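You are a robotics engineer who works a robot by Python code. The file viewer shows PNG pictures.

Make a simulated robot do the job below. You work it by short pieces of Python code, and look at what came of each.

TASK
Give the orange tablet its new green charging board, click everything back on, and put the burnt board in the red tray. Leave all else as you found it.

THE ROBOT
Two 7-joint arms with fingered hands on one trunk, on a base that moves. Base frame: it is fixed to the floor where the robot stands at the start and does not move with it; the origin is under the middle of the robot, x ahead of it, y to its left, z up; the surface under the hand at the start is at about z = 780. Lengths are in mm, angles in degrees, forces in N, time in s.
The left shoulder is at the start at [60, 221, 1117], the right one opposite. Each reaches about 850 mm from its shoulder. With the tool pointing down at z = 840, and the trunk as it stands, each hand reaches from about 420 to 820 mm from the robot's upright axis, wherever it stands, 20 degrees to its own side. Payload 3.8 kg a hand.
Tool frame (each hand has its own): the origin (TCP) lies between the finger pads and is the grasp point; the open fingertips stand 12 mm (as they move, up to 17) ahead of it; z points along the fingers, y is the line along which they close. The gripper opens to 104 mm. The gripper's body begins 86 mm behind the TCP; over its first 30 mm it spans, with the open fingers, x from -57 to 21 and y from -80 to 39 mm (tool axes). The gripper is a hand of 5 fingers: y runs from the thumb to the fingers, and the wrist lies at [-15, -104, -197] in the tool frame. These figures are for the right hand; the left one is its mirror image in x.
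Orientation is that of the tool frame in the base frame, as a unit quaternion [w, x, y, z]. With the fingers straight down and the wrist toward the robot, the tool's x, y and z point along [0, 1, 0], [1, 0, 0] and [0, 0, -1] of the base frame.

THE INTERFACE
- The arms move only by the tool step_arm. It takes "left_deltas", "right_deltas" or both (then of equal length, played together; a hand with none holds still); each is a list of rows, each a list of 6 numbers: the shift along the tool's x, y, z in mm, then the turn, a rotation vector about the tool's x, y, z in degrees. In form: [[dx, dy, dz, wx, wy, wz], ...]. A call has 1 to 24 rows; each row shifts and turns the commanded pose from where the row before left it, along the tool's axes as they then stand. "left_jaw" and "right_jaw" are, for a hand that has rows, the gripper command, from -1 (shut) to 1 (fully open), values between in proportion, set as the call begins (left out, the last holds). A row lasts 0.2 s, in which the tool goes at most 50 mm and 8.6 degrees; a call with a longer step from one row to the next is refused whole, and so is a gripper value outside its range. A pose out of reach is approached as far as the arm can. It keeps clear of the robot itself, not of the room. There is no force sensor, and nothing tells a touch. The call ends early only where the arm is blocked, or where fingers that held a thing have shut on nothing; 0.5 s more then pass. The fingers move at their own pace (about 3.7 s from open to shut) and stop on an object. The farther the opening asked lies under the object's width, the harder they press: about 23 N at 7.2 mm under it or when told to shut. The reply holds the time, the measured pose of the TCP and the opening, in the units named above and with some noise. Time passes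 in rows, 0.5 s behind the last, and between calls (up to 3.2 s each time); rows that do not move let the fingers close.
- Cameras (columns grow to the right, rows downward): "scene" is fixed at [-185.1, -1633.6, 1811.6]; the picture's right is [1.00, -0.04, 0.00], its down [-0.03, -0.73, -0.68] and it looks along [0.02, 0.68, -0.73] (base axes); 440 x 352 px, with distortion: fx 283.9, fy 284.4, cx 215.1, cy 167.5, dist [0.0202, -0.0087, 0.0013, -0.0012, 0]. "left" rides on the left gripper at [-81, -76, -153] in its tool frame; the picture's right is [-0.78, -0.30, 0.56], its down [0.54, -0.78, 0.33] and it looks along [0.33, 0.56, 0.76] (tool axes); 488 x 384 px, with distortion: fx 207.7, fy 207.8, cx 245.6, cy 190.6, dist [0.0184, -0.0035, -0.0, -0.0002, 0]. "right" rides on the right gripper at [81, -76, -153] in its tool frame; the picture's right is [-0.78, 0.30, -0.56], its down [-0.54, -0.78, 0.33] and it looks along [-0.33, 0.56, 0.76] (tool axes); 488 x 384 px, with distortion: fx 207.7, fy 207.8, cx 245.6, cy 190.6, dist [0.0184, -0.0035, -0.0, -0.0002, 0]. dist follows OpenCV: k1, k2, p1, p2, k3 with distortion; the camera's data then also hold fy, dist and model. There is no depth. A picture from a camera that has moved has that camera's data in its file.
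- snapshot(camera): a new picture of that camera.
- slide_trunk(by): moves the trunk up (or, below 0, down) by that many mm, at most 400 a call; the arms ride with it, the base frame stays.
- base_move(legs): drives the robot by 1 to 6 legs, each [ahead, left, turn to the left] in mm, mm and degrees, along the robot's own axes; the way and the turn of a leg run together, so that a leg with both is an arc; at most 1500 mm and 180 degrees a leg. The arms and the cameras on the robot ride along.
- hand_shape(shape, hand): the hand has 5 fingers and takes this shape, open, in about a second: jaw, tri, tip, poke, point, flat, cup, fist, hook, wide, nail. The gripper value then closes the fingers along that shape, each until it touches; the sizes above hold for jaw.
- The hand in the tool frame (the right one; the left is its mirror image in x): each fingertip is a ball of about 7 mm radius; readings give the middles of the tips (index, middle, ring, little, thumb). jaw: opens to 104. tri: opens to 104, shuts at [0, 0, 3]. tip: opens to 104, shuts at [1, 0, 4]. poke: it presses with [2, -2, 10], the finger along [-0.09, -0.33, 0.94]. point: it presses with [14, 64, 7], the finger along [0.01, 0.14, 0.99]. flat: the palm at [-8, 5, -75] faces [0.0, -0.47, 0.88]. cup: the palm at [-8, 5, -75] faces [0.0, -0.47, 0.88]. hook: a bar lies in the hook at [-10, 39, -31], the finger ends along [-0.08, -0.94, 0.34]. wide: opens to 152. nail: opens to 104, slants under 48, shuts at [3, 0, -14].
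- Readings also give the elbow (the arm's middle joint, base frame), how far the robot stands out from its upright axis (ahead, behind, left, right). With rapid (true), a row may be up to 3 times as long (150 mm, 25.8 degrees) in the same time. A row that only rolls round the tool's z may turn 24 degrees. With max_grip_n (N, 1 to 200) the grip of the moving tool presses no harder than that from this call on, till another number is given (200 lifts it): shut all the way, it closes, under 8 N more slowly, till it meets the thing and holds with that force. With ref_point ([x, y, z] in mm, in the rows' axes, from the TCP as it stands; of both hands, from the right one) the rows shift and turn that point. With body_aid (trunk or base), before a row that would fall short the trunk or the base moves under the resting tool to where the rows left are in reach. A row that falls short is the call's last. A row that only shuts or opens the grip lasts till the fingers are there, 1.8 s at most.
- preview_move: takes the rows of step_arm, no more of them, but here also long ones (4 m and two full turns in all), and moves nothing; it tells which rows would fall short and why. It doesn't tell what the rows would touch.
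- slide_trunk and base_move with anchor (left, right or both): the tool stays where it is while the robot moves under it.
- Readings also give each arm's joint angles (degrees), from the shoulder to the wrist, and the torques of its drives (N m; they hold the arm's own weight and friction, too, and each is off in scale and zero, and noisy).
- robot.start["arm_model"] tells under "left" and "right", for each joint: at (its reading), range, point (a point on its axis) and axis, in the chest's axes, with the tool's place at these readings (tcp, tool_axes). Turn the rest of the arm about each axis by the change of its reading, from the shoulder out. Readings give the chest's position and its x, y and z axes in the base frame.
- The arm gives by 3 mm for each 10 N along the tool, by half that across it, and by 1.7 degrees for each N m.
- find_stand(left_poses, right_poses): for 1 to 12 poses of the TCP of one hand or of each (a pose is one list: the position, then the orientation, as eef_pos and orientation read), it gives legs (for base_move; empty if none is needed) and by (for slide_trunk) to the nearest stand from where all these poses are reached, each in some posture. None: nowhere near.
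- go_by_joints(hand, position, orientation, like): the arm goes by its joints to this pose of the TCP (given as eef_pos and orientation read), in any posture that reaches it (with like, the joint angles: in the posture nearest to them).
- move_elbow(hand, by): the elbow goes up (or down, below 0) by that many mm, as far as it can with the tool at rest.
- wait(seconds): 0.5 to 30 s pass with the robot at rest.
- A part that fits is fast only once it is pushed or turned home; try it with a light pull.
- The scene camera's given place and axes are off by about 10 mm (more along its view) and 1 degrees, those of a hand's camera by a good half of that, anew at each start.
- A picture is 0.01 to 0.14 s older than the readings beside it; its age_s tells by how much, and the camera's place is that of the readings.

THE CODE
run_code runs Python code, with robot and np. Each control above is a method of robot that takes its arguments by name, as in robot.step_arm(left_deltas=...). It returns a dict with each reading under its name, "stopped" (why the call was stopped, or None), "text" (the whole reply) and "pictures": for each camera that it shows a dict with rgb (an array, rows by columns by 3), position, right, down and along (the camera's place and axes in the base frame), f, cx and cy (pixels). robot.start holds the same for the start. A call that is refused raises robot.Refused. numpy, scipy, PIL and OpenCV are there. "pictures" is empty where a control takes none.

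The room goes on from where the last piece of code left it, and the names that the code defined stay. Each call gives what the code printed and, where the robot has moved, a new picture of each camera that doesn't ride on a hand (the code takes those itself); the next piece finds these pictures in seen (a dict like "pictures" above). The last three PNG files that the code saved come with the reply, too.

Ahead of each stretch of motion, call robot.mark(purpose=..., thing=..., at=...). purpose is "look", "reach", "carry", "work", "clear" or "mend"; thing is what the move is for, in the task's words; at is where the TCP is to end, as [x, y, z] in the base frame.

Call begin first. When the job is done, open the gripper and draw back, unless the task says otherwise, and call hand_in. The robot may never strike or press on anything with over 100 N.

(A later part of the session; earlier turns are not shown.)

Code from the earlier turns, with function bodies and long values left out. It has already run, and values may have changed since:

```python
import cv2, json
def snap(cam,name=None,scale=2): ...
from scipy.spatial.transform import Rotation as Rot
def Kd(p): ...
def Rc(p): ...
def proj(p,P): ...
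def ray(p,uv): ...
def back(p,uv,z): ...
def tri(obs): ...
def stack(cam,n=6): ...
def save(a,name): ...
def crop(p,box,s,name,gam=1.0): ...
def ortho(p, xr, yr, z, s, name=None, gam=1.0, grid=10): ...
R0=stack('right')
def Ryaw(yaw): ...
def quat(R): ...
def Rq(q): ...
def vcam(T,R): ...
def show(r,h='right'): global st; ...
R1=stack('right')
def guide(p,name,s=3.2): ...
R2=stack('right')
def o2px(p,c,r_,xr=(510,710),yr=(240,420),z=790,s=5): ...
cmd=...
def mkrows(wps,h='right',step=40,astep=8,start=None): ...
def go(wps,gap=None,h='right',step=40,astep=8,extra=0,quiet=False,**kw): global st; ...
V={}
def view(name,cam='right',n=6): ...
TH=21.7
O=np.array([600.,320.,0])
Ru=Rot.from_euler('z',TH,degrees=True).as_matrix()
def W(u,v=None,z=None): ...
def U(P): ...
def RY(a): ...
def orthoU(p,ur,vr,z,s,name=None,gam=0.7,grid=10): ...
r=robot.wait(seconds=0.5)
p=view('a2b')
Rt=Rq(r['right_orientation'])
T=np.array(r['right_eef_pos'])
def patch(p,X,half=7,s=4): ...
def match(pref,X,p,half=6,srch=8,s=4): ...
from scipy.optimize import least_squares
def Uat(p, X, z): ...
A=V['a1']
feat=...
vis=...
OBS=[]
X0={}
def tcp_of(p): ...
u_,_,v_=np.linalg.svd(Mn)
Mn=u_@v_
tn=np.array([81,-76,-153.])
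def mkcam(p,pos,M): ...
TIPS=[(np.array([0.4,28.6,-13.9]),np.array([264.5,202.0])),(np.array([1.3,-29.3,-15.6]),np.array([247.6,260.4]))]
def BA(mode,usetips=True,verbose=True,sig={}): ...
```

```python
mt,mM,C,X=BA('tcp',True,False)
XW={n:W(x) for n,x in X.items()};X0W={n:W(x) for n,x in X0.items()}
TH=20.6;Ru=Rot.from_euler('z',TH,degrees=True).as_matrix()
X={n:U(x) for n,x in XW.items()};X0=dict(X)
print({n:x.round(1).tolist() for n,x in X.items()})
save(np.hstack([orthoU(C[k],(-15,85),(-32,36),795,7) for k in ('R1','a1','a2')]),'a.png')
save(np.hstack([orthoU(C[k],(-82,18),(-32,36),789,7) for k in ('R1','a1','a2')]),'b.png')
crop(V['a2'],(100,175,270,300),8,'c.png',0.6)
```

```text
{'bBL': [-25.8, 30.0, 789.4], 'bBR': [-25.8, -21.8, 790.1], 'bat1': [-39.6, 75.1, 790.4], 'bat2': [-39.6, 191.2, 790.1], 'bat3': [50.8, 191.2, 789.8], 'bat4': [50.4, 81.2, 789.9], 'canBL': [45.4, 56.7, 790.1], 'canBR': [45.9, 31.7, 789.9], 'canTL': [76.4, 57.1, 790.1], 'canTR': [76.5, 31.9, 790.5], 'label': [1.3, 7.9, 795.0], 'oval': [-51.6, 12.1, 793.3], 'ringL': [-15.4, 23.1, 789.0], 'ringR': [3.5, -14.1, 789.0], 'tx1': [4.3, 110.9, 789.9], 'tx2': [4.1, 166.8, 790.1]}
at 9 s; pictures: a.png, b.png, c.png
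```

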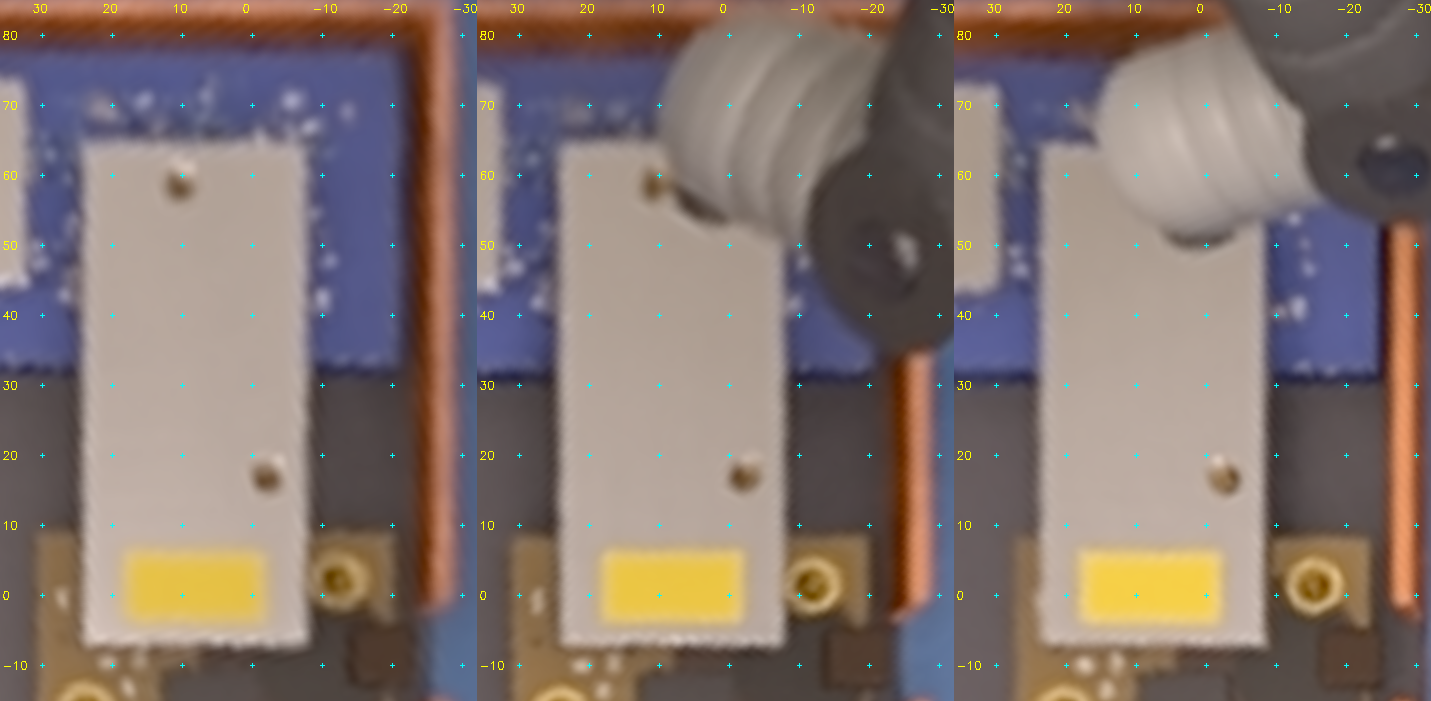

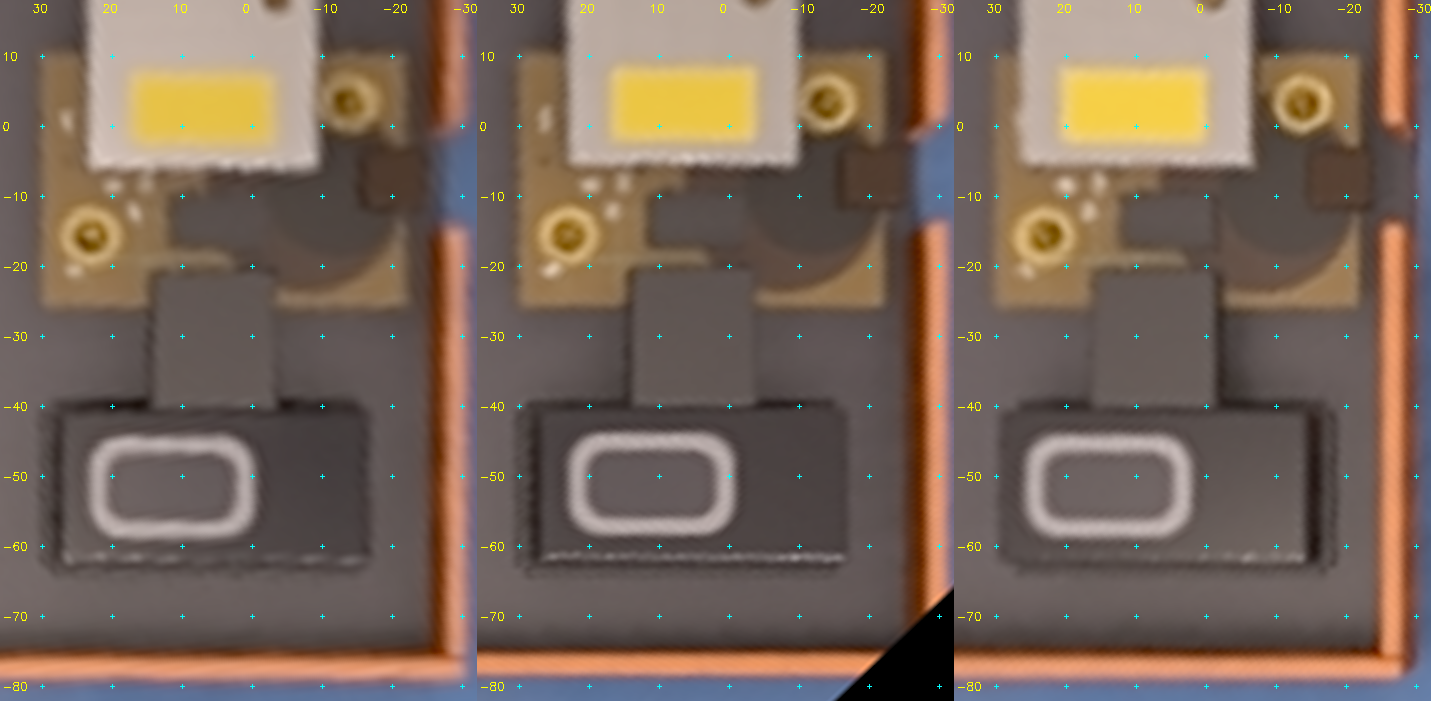

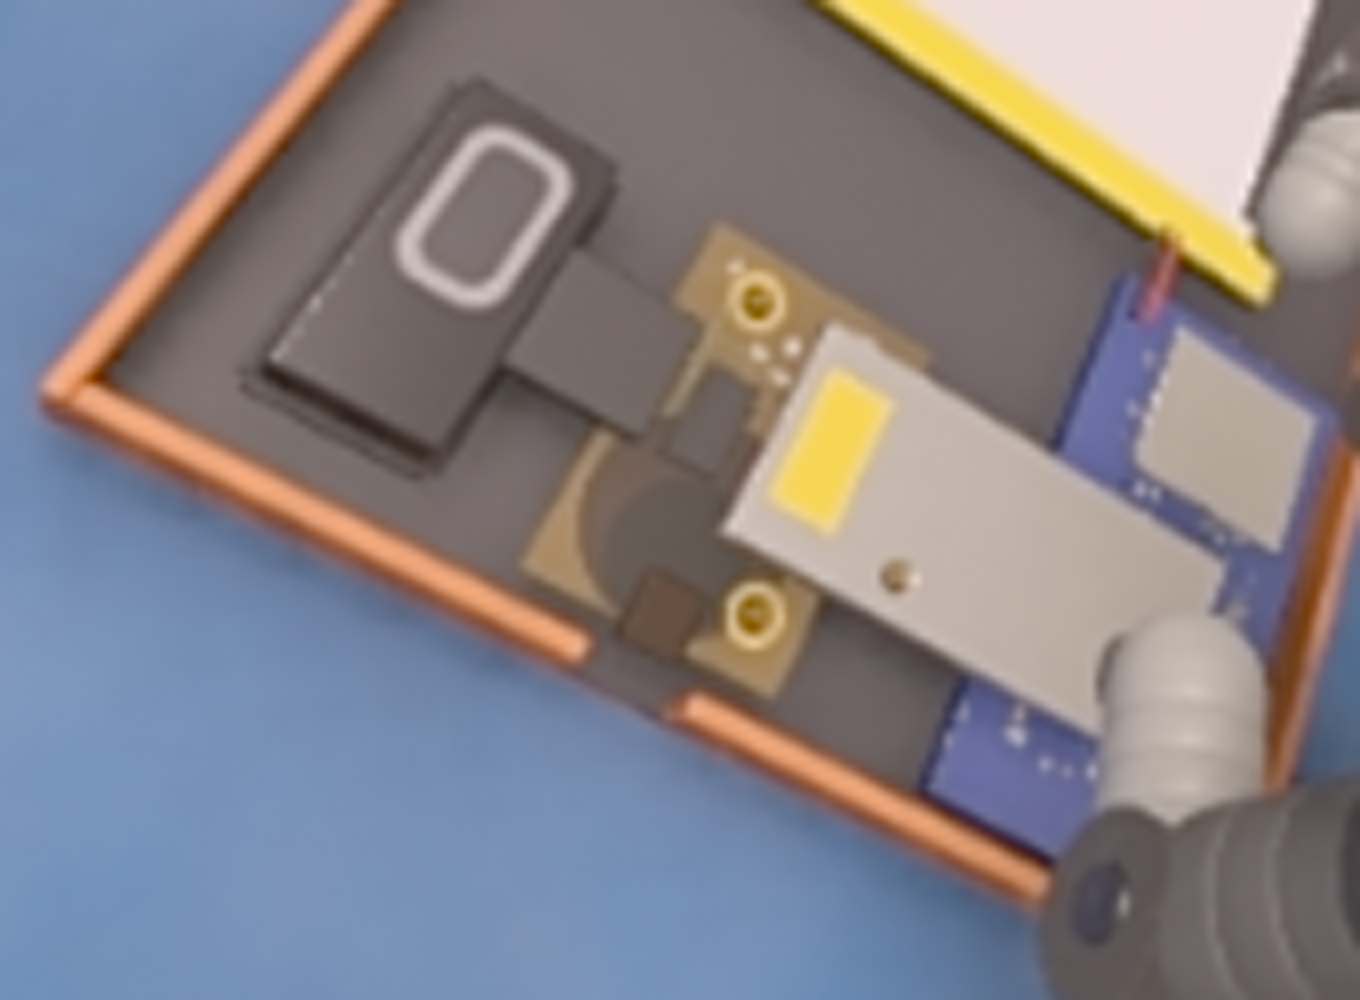

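```python
CT=mkcam(A,mt,mM)  # camera in tool frame
def hitx(uv,x):
    v=ray(CT,uv);return mt+v*(x-mt[0])/v[0]
print('thumb dip',hitx((237,287),9).round(1),hitx((247.5,278),1).round(1),'index dip',hitx((270,186),0.5).round(1))
STATIC=['canBL','canTL','canBR','canTR','bat1','bat2','bat3','bat4','tx1','tx2']
def camof(p):
    T,R=tcp_of(p);return mkcam(p,T+R@mt,mM@R.T)
def locate(p,names=STATIC,ref='a1',verbose=True,thr=0.85):
    c=camof(p);T,R=tcp_of(p);ob=[]
    for n in names:
        rf=REF.get(n,ref)
        uv,s=match(C[rf],X[n],c,HALF[n],5)
        if uv is not None and s>thr: ob.append((n,uv))
    def cam(d):
        R1_=Rot.from_rotvec(d[3:],degrees=True).as_matrix()@R
        q=mkcam(p,T+d[:3]+R1_@mt,mM@R1_.T);q['T']=T+d[:3];q['R']=R1_;return q
    if len(ob)<2: print('few',ob);return cam(np.zeros(6))
    P=W(np.array([X[n] for n,_ in ob]));uv=np.array([o[1] for o in ob])
    s=least_squares(lambda d:np.r_[((proj(cam(d),P)-uv)/0.15).ravel(),d[:3]/1.0,d[3:]/0.25],np.zeros(6),loss='soft_l1',f_scale=2)
    q=cam(s.x);q['ob']=ob
    if verbose: print('locate',len(ob),'dU',(s.x[:3]@Ru).round(2),'drot',(s.x[3:]@Ru).round(2),'rms',(0.15*np.sqrt(np.mean(s.fun[:-6]**2))).round(2),'TCP U',U(q['T']).round(2))
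    return q
HALF={n:f[2] for n,f in feat.items()};REF={}
def tipsU(c=None):
    T,R=(c['T'],c['R']) if c else (np.array(st['right_eef_pos']),Rq(st['right_orientation']))
    f=(c['st'] if c else st)['right_fingertips']
    return U(T+R@np.array(f[0])).round(1),U(T+R@np.array(f[4])).round(1)
def sync(h='right'): cmd[h]=(np.array(st[h+'_eef_pos']),Rq(st[h+'_orientation']))
sync()
robot.mark(purpose="reach",thing="metal shield over the charging board",at=W(33,7.9,782).round().tolist())
go([(W(33,8.2,797),RY(90))],gap=37,step=20)
C['a3']=c=locate(view('a3'));print(tipsU(c))
crop(c,(130,130,330,310),6,'a.png',0.7)
```

```text
thumb dip [  9.  -51.7 -24.8] [  1.  -42.6 -21.9] index dip [  0.5  47.1 -15.5]
t 9.7 stop None pos [630.0, 336.5, 794.5] yaw 110.73 z [ 0.005  -0.0052 -1.    ] gap 37.3 base [35.5, 236.8, 16.9]
   q [74.3, 23.7, -63.3, 58.2, 96.0, -75.2, -69.5] tau [15.27, 1.66, 5.36, 2.63, 0.37, 0.31, 0.11]
   cmd [628.  339.3 797. ] err [ 2.  -2.8 -2.5] tips [1.4, 26.4, -13.7] [1.9, -26.0, -15.4]
locate 6 dU [-0.35  1.74  0.48] drot [ 0.38  0.23 -0.08] rms 0.12 TCP U [ 33.54   6.63 794.98]
(array([ 32.1,  33. , 808.7]), array([ 31.7, -19.4, 810.4]))
at 10 s; pictures: scene, a.png
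```

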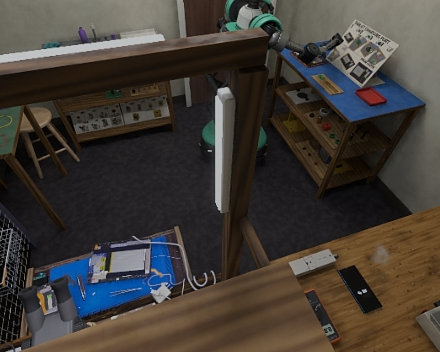

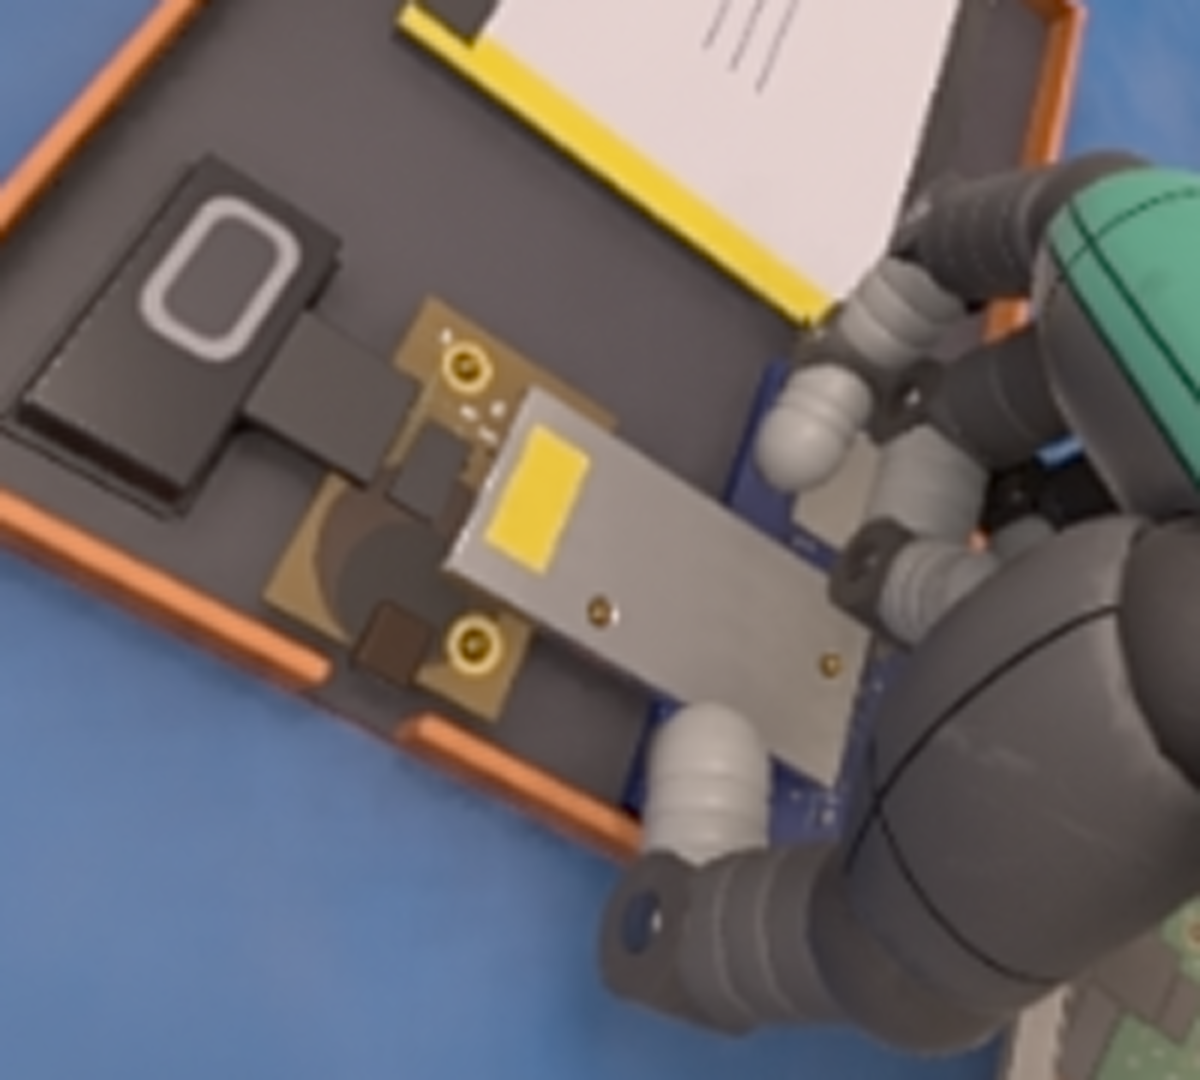

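```python
def rel(*ds,rot=None,h='right',**kw):
    # successive shifts in tablet axes from the commanded pose
    P,R=cmd[h];w=[]
    if rot is not None: R=Rot.from_rotvec(Ru@np.array(rot,float),degrees=True).as_matrix()@R
    for d in ds:
        P=P+Ru@np.array(d[:3],float);w.append((P,R)+tuple(d[3:]))
    return go(w,h=h,**kw)
def look(name,box=(130,130,330,310),s=6,file='a.png',**kw):
    C[name]=c=locate(view(name),**kw);print('tips',tipsU(c))
    if file: crop(c,box,s,file,0.7)
    return c
rel((0,1.5,-5,10),(0,0,-8.3,4.2))
c=look('a4')
```

```text
t 10.7 stop None pos [628.4, 338.1, 782.9] yaw 110.73 z [ 0.005  -0.0052 -1.    ] gap 36.8 base [35.5, 236.8, 16.9]
   q [73.4, 22.9, -63.4, 57.1, 95.5, -74.3, -70.5] tau [14.54, 0.45, 4.9, 2.61, 0.16, 0.52, 0.05]
   cmd [627.5 340.7 783.7] err [ 0.9 -2.6 -0.8] tips [1.4, 26.4, -13.7] [1.9, -26.0, -15.4]
locate 6 dU [-0.36  0.01  2.37] drot [-0.07  0.38 -0.02] rms 0.43 TCP U [ 32.6    6.96 785.27]
tips (array([ 31.2,  33.5, 798.8]), array([ 30.8, -18.9, 800.9]))
at 11 s; pictures: scene, a.png
```

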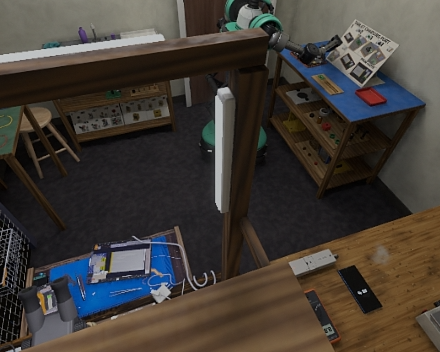

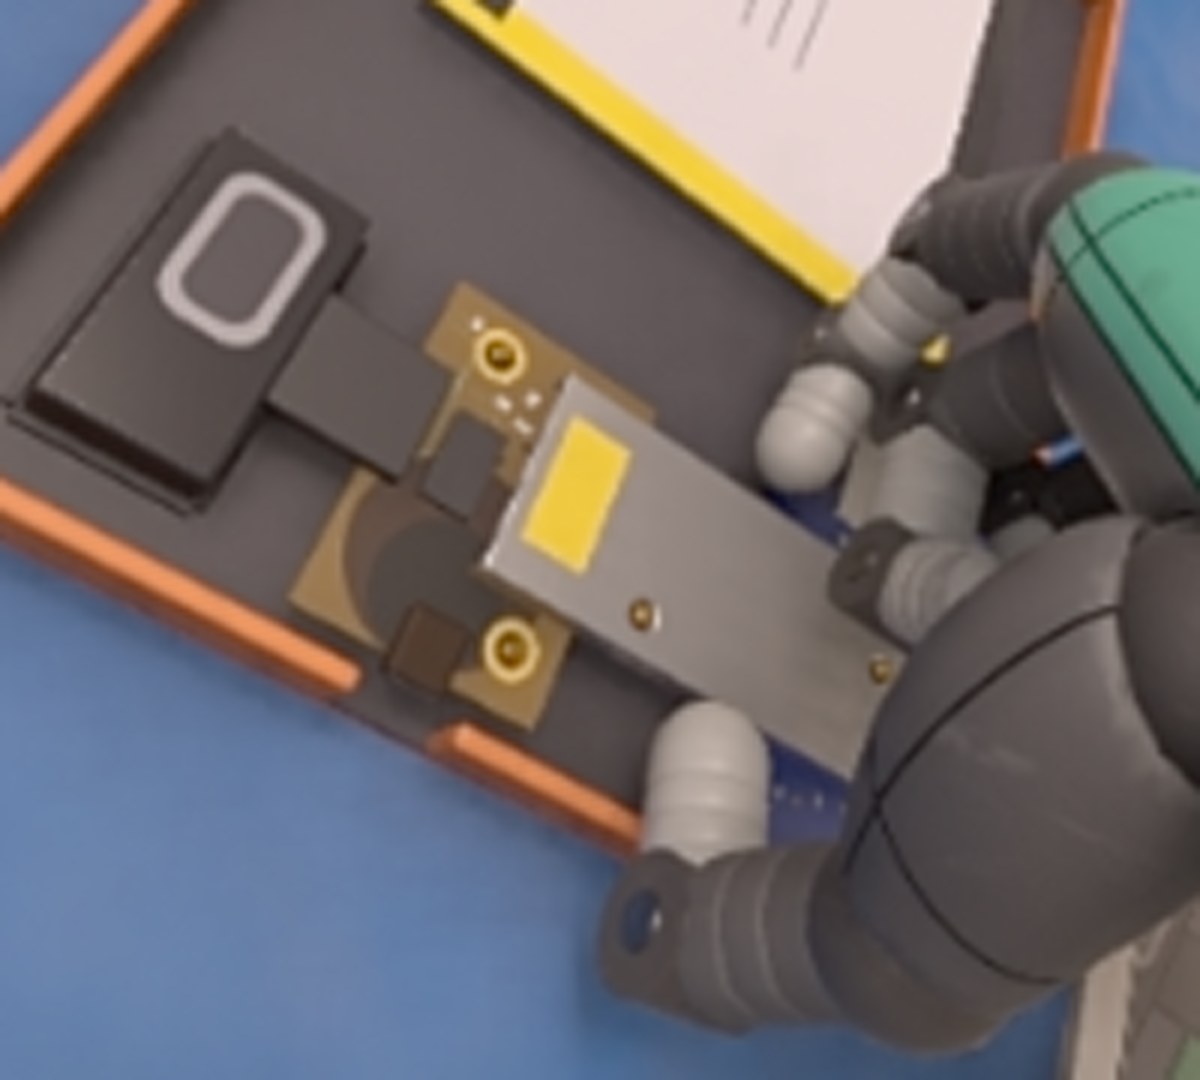

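```python
NOW=['bat1','bat2','tx1','tx2','label','oval','ringL','ringR','bBL','bBR']
for k in ('a3','a4'):
    C[k]=c=locate(V[k],NOW);print(tipsU(c),[(n,(proj(c,W(X[n]))-uv).round(1).tolist()) for n,uv in c['ob']])
    for n,uv in c['ob']: OBS.append((k,n,uv))
    p=V[k];T,R=tcp_of(p);print('given cam',(R.T@(p['position']-T)).round(2))
out=BA('tcp',True,True,sig={k:(0.8,0.2) for k in ('a1','a2','a2b','a3','a4')})
```

```text
locate 10 dU [-0.61  0.95  1.99] drot [ 0.11 -0.03 -0.13] rms 0.12 TCP U [ 33.28   5.84 796.49]
(array([ 31.8,  32.3, 810.1]), array([ 31.3, -20.1, 812. ])) [('bat1', [0.2, 0.1]), ('bat2', [0.1, 0.1]), ('tx1', [-0.1, -0.1]), ('tx2', [-0.1, -0.2]), ('label', [0.1, -0.3]), ('oval', [0.1, -0.1]), ('ringL', [-0.1, 0.1]), ('ringR', [0.1, 0.1]), ('bBL', [-0.1, 0.0]), ('bBR', [-0.2, 0.0])]
given cam [  80.78  -76.35 -154.23]
locate 10 dU [-0.38  1.3   1.57] drot [-0.04  0.11 -0.13] rms 0.13 TCP U [ 32.57   8.25 784.47]
(array([ 31.2,  34.7, 798. ]), array([ 30.7, -17.6, 800.1])) [('bat1', [0.1, 0.0]), ('bat2', [0.0, -0.0]), ('tx1', [-0.1, 0.3]), ('tx2', [-0.0, -0.1]), ('label', [0.2, -0.3]), ('oval', [0.0, 0.0]), ('ringL', [-0.1, 0.1]), ('ringR', [0.1, 0.1]), ('bBL', [0.0, -0.1]), ('bBR', [-0.2, -0.0])]
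given cam [  81.53  -75.21 -154.04]
tcp True cost 24.1 rms px 0.066 mount [ 6.88 -2.63 -2.63  0.4   0.62 -0.14] sd [1.21 1.05 1.47 0.18 0.19 0.43] [1.37 1.3  1.31]
   R1 [ 0.58 -1.03 -0.07  0.05  0.03  0.04]
   R2 [ 0.06  0.75  0.17 -0.15  0.12 -0.1 ]
   a1 [-0.26  0.29 -0.23  0.04 -0.23  0.25]
   a2 [ 0.5  -0.47 -0.52 -0.05  0.03 -0.04]
   a2b [ 0.41 -0.52 -0.34  0.01 -0.01  0.  ]
   a3 [-0.41  0.17  0.82  0.1   0.   -0.08]
   a4 [-0.33  0.57  0.31 -0.08  0.05 -0.08]
  tips [array([ 0.1, -0. ]), array([-0.,  0.])]
   {'bBL': [-25.9, 30.0, 787.4], 'bBR': [-25.9, -22.4, 788.3], 'bat1': [-40.0, 75.5, 788.3], 'bat2': [-40.1, 193.2, 787.8], 'bat3': [51.5, 193.2, 787.5], 'bat4': [51.1, 81.8, 787.8], 'canBL': [46.1, 57.1, 788.1], 'canBR': [46.6, 31.8, 787.9], 'canTL': [77.4, 57.4, 788.0], 'canTR': [77.6, 32.0, 788.5], 'label': [1.5, 7.5, 792.8], 'oval': [-52.0, 11.8, 791.4], 'ringL': [-15.5, 23.0, 787.2], 'ringR': [3.7, -14.6, 787.1], 'tx1': [4.4, 111.9, 787.9], 'tx2': [4.3, 168.5, 787.8]}
at 11 s; pictures: none, as the robot has not moved
```

```python
mt,mM,C,X=out;X0=dict(X);CT=mkcam(A,mt,mM)
rel((0,0,-4.3,2.2))
c=look('a5',names=NOW,file=None)
rel((0,0,0),gap=0,max_grip_n=12)
c=look('a6',names=NOW)
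```

```text
t 11.3 stop None pos [629.8, 340.4, 782.7] yaw 110.62 z [ 0.0089 -0.0045 -1.    ] gap 37.8 base [35.5, 236.7, 16.9]
   q [73.4, 22.5, -63.5, 56.5, 95.3, -74.2, -70.6] tau [13.62, 0.35, 4.08, 0.79, -0.35, 0.77, -0.29]
   cmd [627.5 340.7 779.4] err [ 2.3 -0.3  3.3] tips [1.4, 26.4, -13.7] [2.3, -26.6, -15.6]
locate 10 dU [-1.78 -0.31 -0.28] drot [-0.18  0.13 -0.05] rms 0.09 TCP U [ 33.29   8.3  782.42]
tips (array([ 31.8,  34.8, 795.8]), array([ 30.9, -18.1, 798.3]))
t 12.6 stop None pos [628.8, 340.5, 782.7] yaw 110.73 z [ 0.0106 -0.0021 -0.9999] gap 27.4 base [35.5, 236.8, 16.9]
   q [73.4, 22.4, -63.5, 56.4, 95.3, -74.1, -70.8] tau [12.4, 1.64, 3.74, 1.98, -0.1, 0.24, -0.13]
   cmd [627.5 340.7 779.4] err [ 1.3 -0.2  3.3] tips [2.4, 19.6, -13.9] [2.5, -21.7, -15.1]
locate 10 dU [ 0.   -0.66 -0.56] drot [-0.24  0.18 -0.13] rms 0.07 TCP U [ 34.17   8.4  782.14]
tips (array([ 31.7,  28.1, 795.8]), array([ 31.6, -13.2, 797.4]))
at 13 s; pictures: scene, a.png
```

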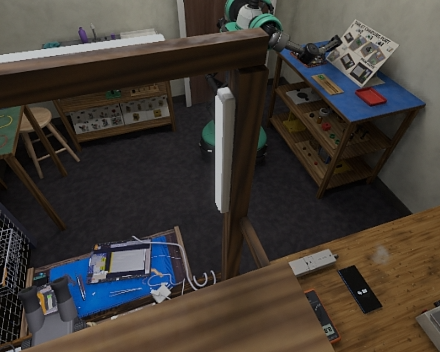

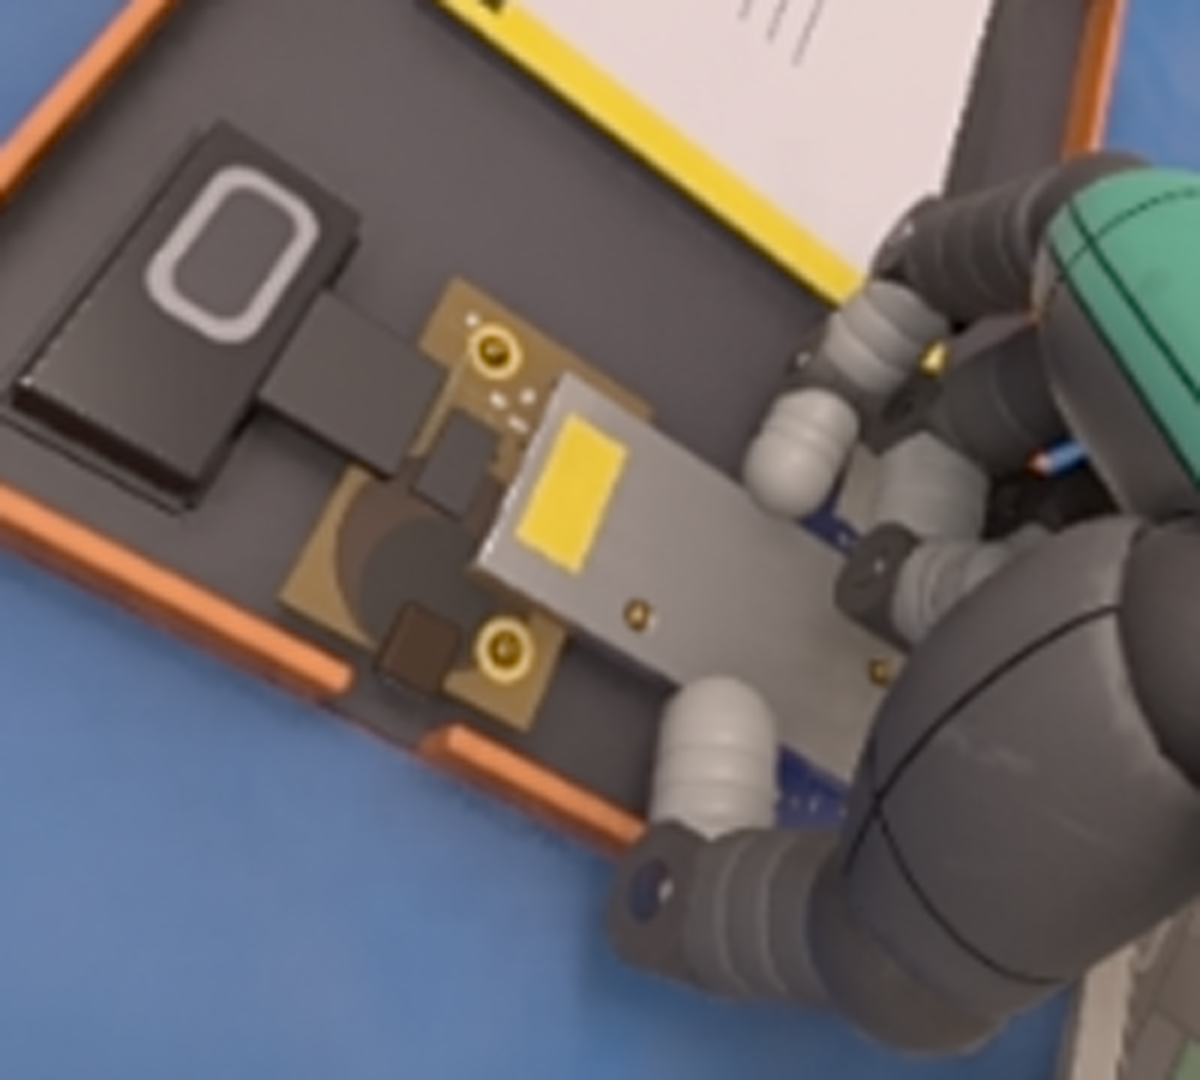

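```python
robot.mark(purpose="work",thing="metal shield: pull off its pins",at=W(33,8,793).round().tolist())
rel((0,0.8,13,2.6))
ST2=['bat1','bat2','tx1','tx2','oval','ringL','ringR','bBL','bBR']
c=look('a7',names=ST2)
```

```text
t 14.3 stop None pos [629.1, 339.4, 792.3] yaw 110.73 z [ 0.007  -0.0048 -1.    ] gap 26.1 base [35.5, 236.7, 16.9]
   q [73.8, 23.3, -63.0, 58.2, 95.3, -74.9, -69.4] tau [15.34, 0.18, 5.56, 1.81, 0.48, 0.29, -0.06]
   cmd [627.2 341.4 792.4] err [ 1.9 -2.  -0.1] tips [3.3, 19.8, -12.9] [2.5, -21.7, -15.1]
locate 9 dU [-0.55  1.17  0.06] drot [0.03 0.03 0.13] rms 0.08 TCP U [ 33.51   9.09 792.36]
tips (array([ 30.1,  29. , 805.1]), array([ 31. , -12.5, 807.6]))
at 14 s; pictures: scene, a.png
```

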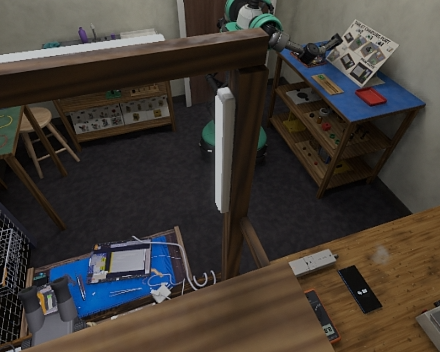

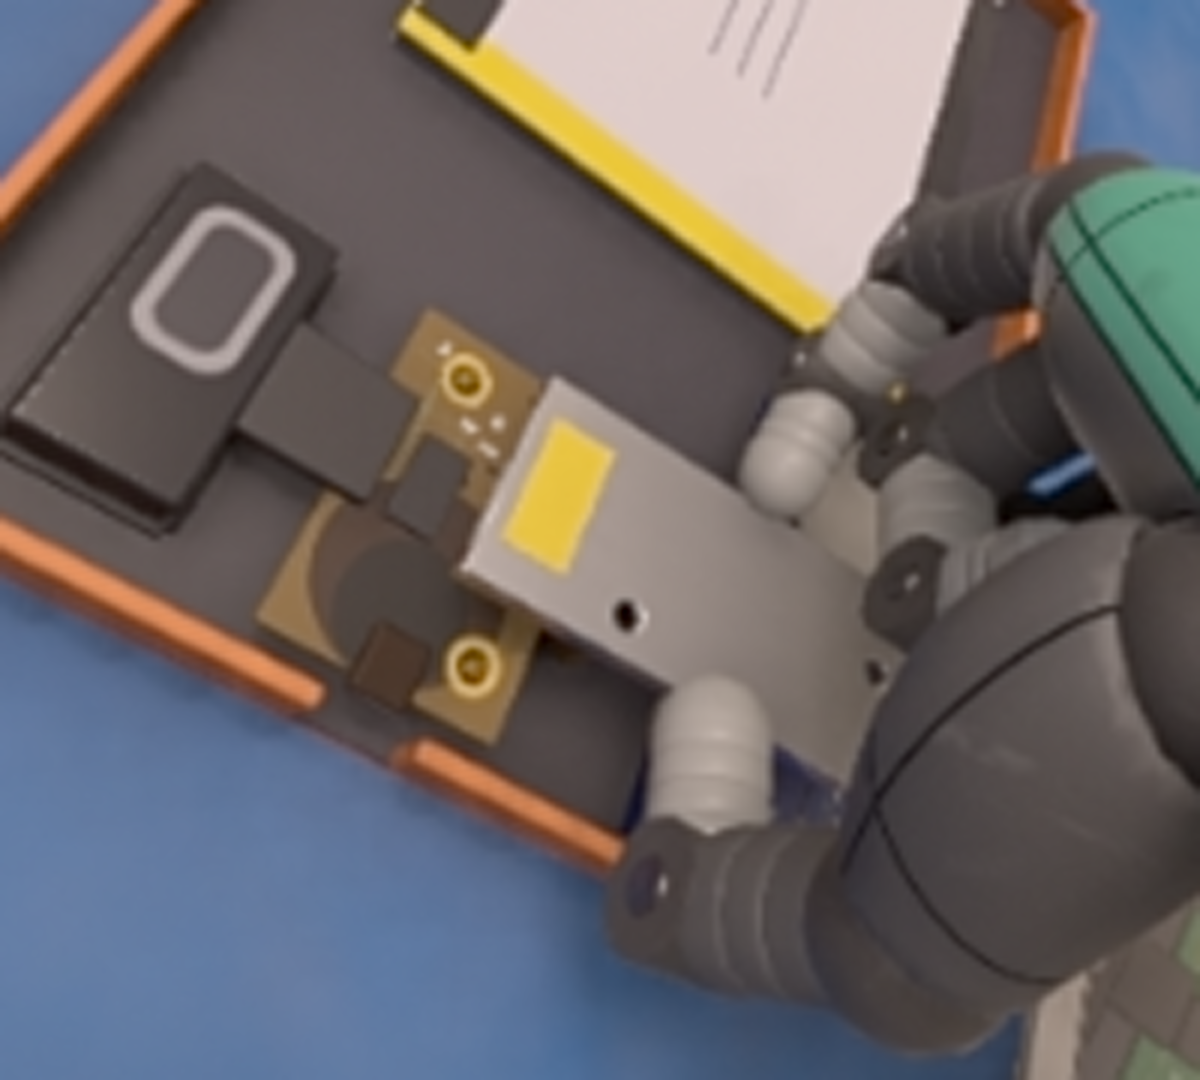

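```python
robot.mark(purpose="carry",thing="metal shield",at=W(33,-125,772).round().tolist())
rel((0,-5,14,14),(0,-30,8,30),(0,-75,0,38),(0,-23,-24,17))
c=look('a8',names=ST2,box=(150,60,350,310),s=5)
save(np.hstack([orthoU(c,(-20,85),(-35,36),790,8),orthoU(C['a6'],(-85,20),(-45,0),779,8)]),'b.png')
print(U(tri([(C['R2'],(185.3,42.7)),(C['a1'],(277.3,86.5))])[0]))
```

```text
t 16.4 stop None pos [673.8, 217.1, 790.0] yaw 110.73 z [ 0.0047 -0.0032 -1.    ] gap 26.1 base [35.5, 236.8, 16.9]
   q [73.7, 32.5, -59.4, 51.2, 99.9, -82.4, -83.9] tau [15.6, 3.55, 5.13, 2.48, 0.52, 0.3, 0.06]
   cmd [674.  216.9 790.4] err [-0.2  0.2 -0.4] tips [3.3, 19.8, -12.9] [2.5, -21.7, -15.1]
locate 6 dU [ 1.82 -0.61 -0.21] drot [0.17 0.08 0.11] rms 0.09 TCP U [  34.7  -122.9   789.79]
tips (array([  31.3, -103.1,  802.7]), array([  32.3, -144.6,  804.9]))
[401.30261773 278.90585217 782.67535538]
at 16 s; pictures: scene, a.png, b.png
```

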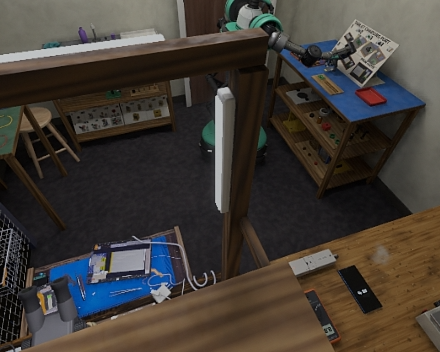

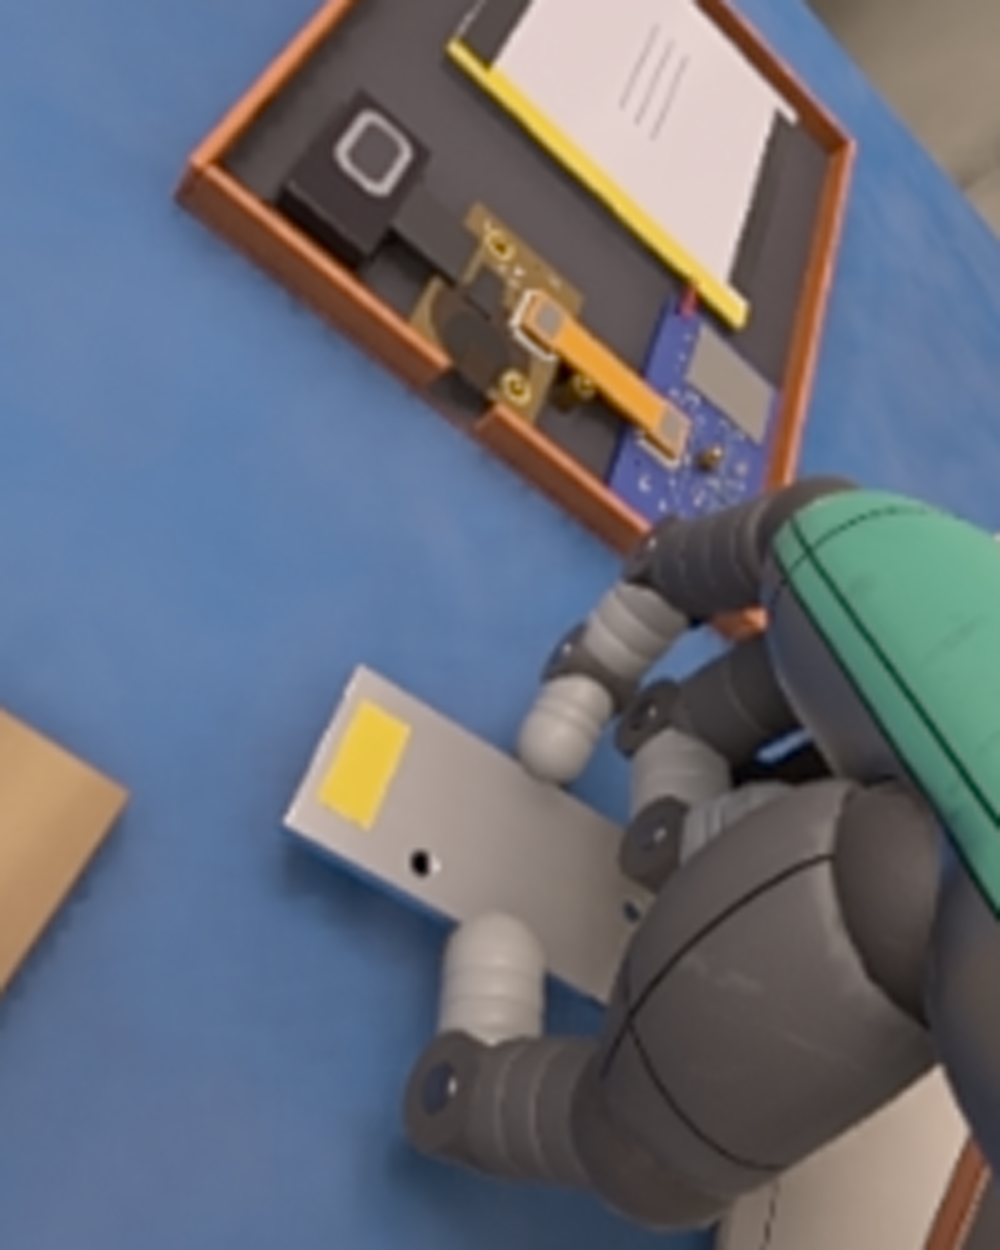

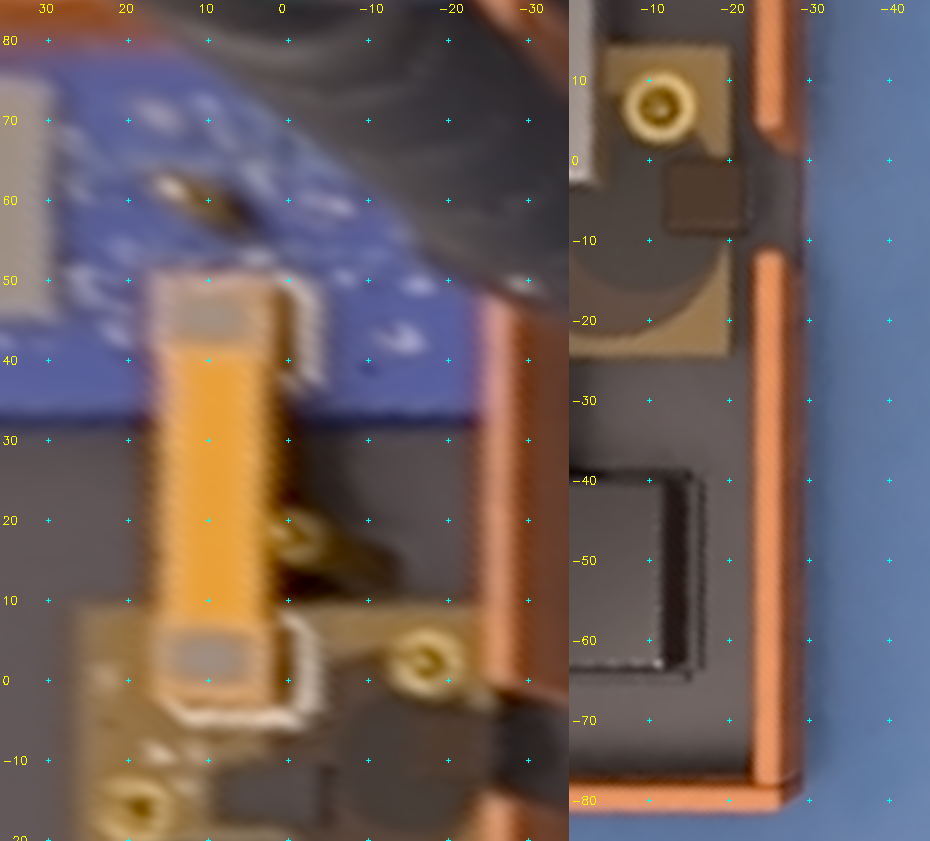

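```python
rel((0,0,-11,6),(0,0,-6.5,3.3))
c=look('a9',names=ST2,box=(150,60,350,310),s=4)
```

```text
t 17.5 stop None pos [674.2, 215.6, 773.3] yaw 110.73 z [ 0.007  -0.0048 -1.    ] gap 26.1 base [35.5, 236.8, 16.9]
   q [72.7, 31.3, -59.4, 49.0, 99.4, -81.4, -85.6] tau [14.24, 2.12, 4.67, 1.39, 0.35, 0.38, -0.09]
   cmd [674.  216.9 772.9] err [ 0.2 -1.3  0.4] tips [3.3, 19.8, -12.9] [2.9, -21.3, -15.3]
locate 4 dU [1.57 0.98 0.93] drot [ 0.12  0.2  -0.06] rms 0.06 TCP U [  34.3  -122.85  774.23]
tips (array([  31., -103.,  787.]), array([  31.4, -144.1,  789.6]))
at 17 s; pictures: scene, a.png
```

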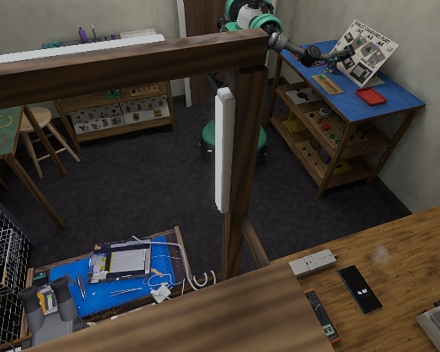

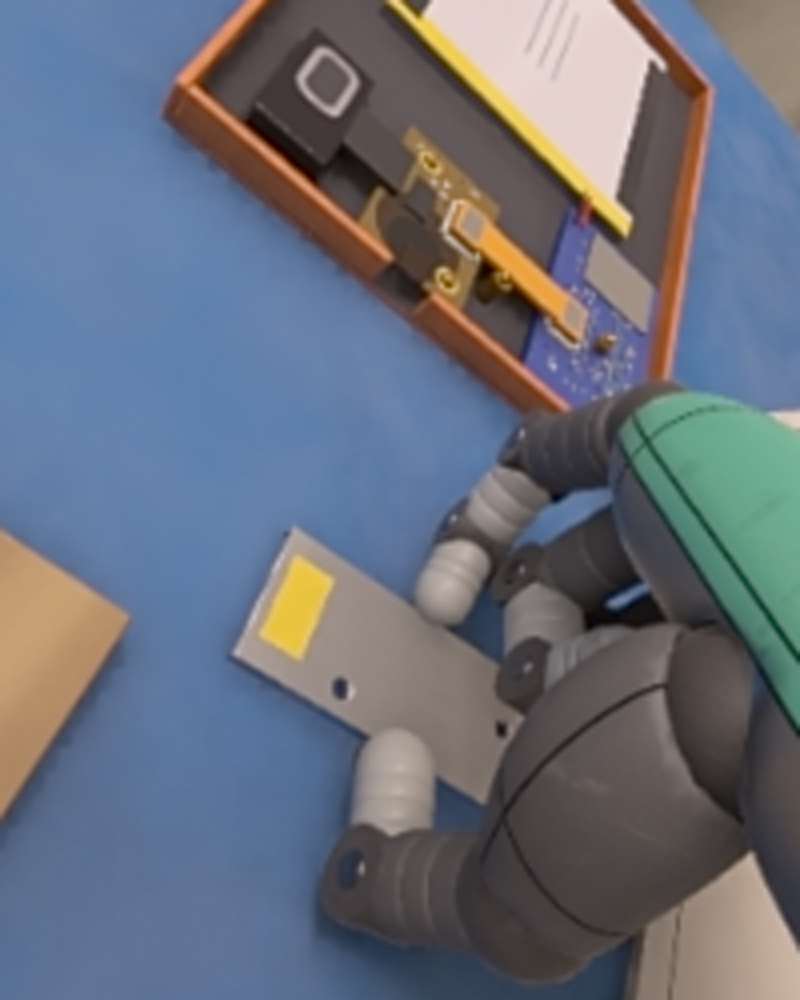

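```python
robot.mark(purpose="clear",thing="metal shield",at=W(33,-123,790).round().tolist())
rel((0,0,0),gap=42,quiet=True)
rel((0,0,8,8),(0,4,16,17),quiet=True)
c=look('a10',names=ST2,box=(150,60,350,330),s=4,file='b.png')
robot.mark(purpose="reach",thing="ribbon cable",at=W(32,9,782).round().tolist())
rel((0,25,8,30),(-1,75,0,38),(0,27,-7,15),gap=24)
c=look('f1',names=ST2)
save(orthoU(c,(-20,85),(-35,36),790,8),'c.png')
```

```text
locate 6 dU [1.53 0.1  0.3 ] drot [0.15 0.11 0.11] rms 0.07 TCP U [  33.52 -118.87  796.7 ]
tips (array([ 32.5, -90.2, 810.5]), array([  33.1, -148. ,  811.7]))
t 21.3 stop None pos [627.8, 339.6, 796.7] yaw 110.62 z [ 0.005  -0.0052 -1.    ] gap 22.7 base [35.5, 236.8, 16.9]
   q [73.9, 23.6, -62.6, 59.1, 95.1, -75.5, -68.7] tau [15.39, 0.12, 5.5, 2.63, 0.53, 0.51, -0.05]
   cmd [627.  339.2 797.9] err [ 0.8  0.4 -1.2] tips [3.3, 16.2, -14.5] [2.0, -18.1, -16.4]
locate 8 dU [-0.19  0.55  0.03] drot [0.02 0.01 0.24] rms 0.09 TCP U [ 32.73   9.12 796.73]
tips (array([ 29.3,  25.4, 811.1]), array([ 30.8,  -8.9, 813.2]))
at 21 s; pictures: scene, b.png, a.png, c.png
```

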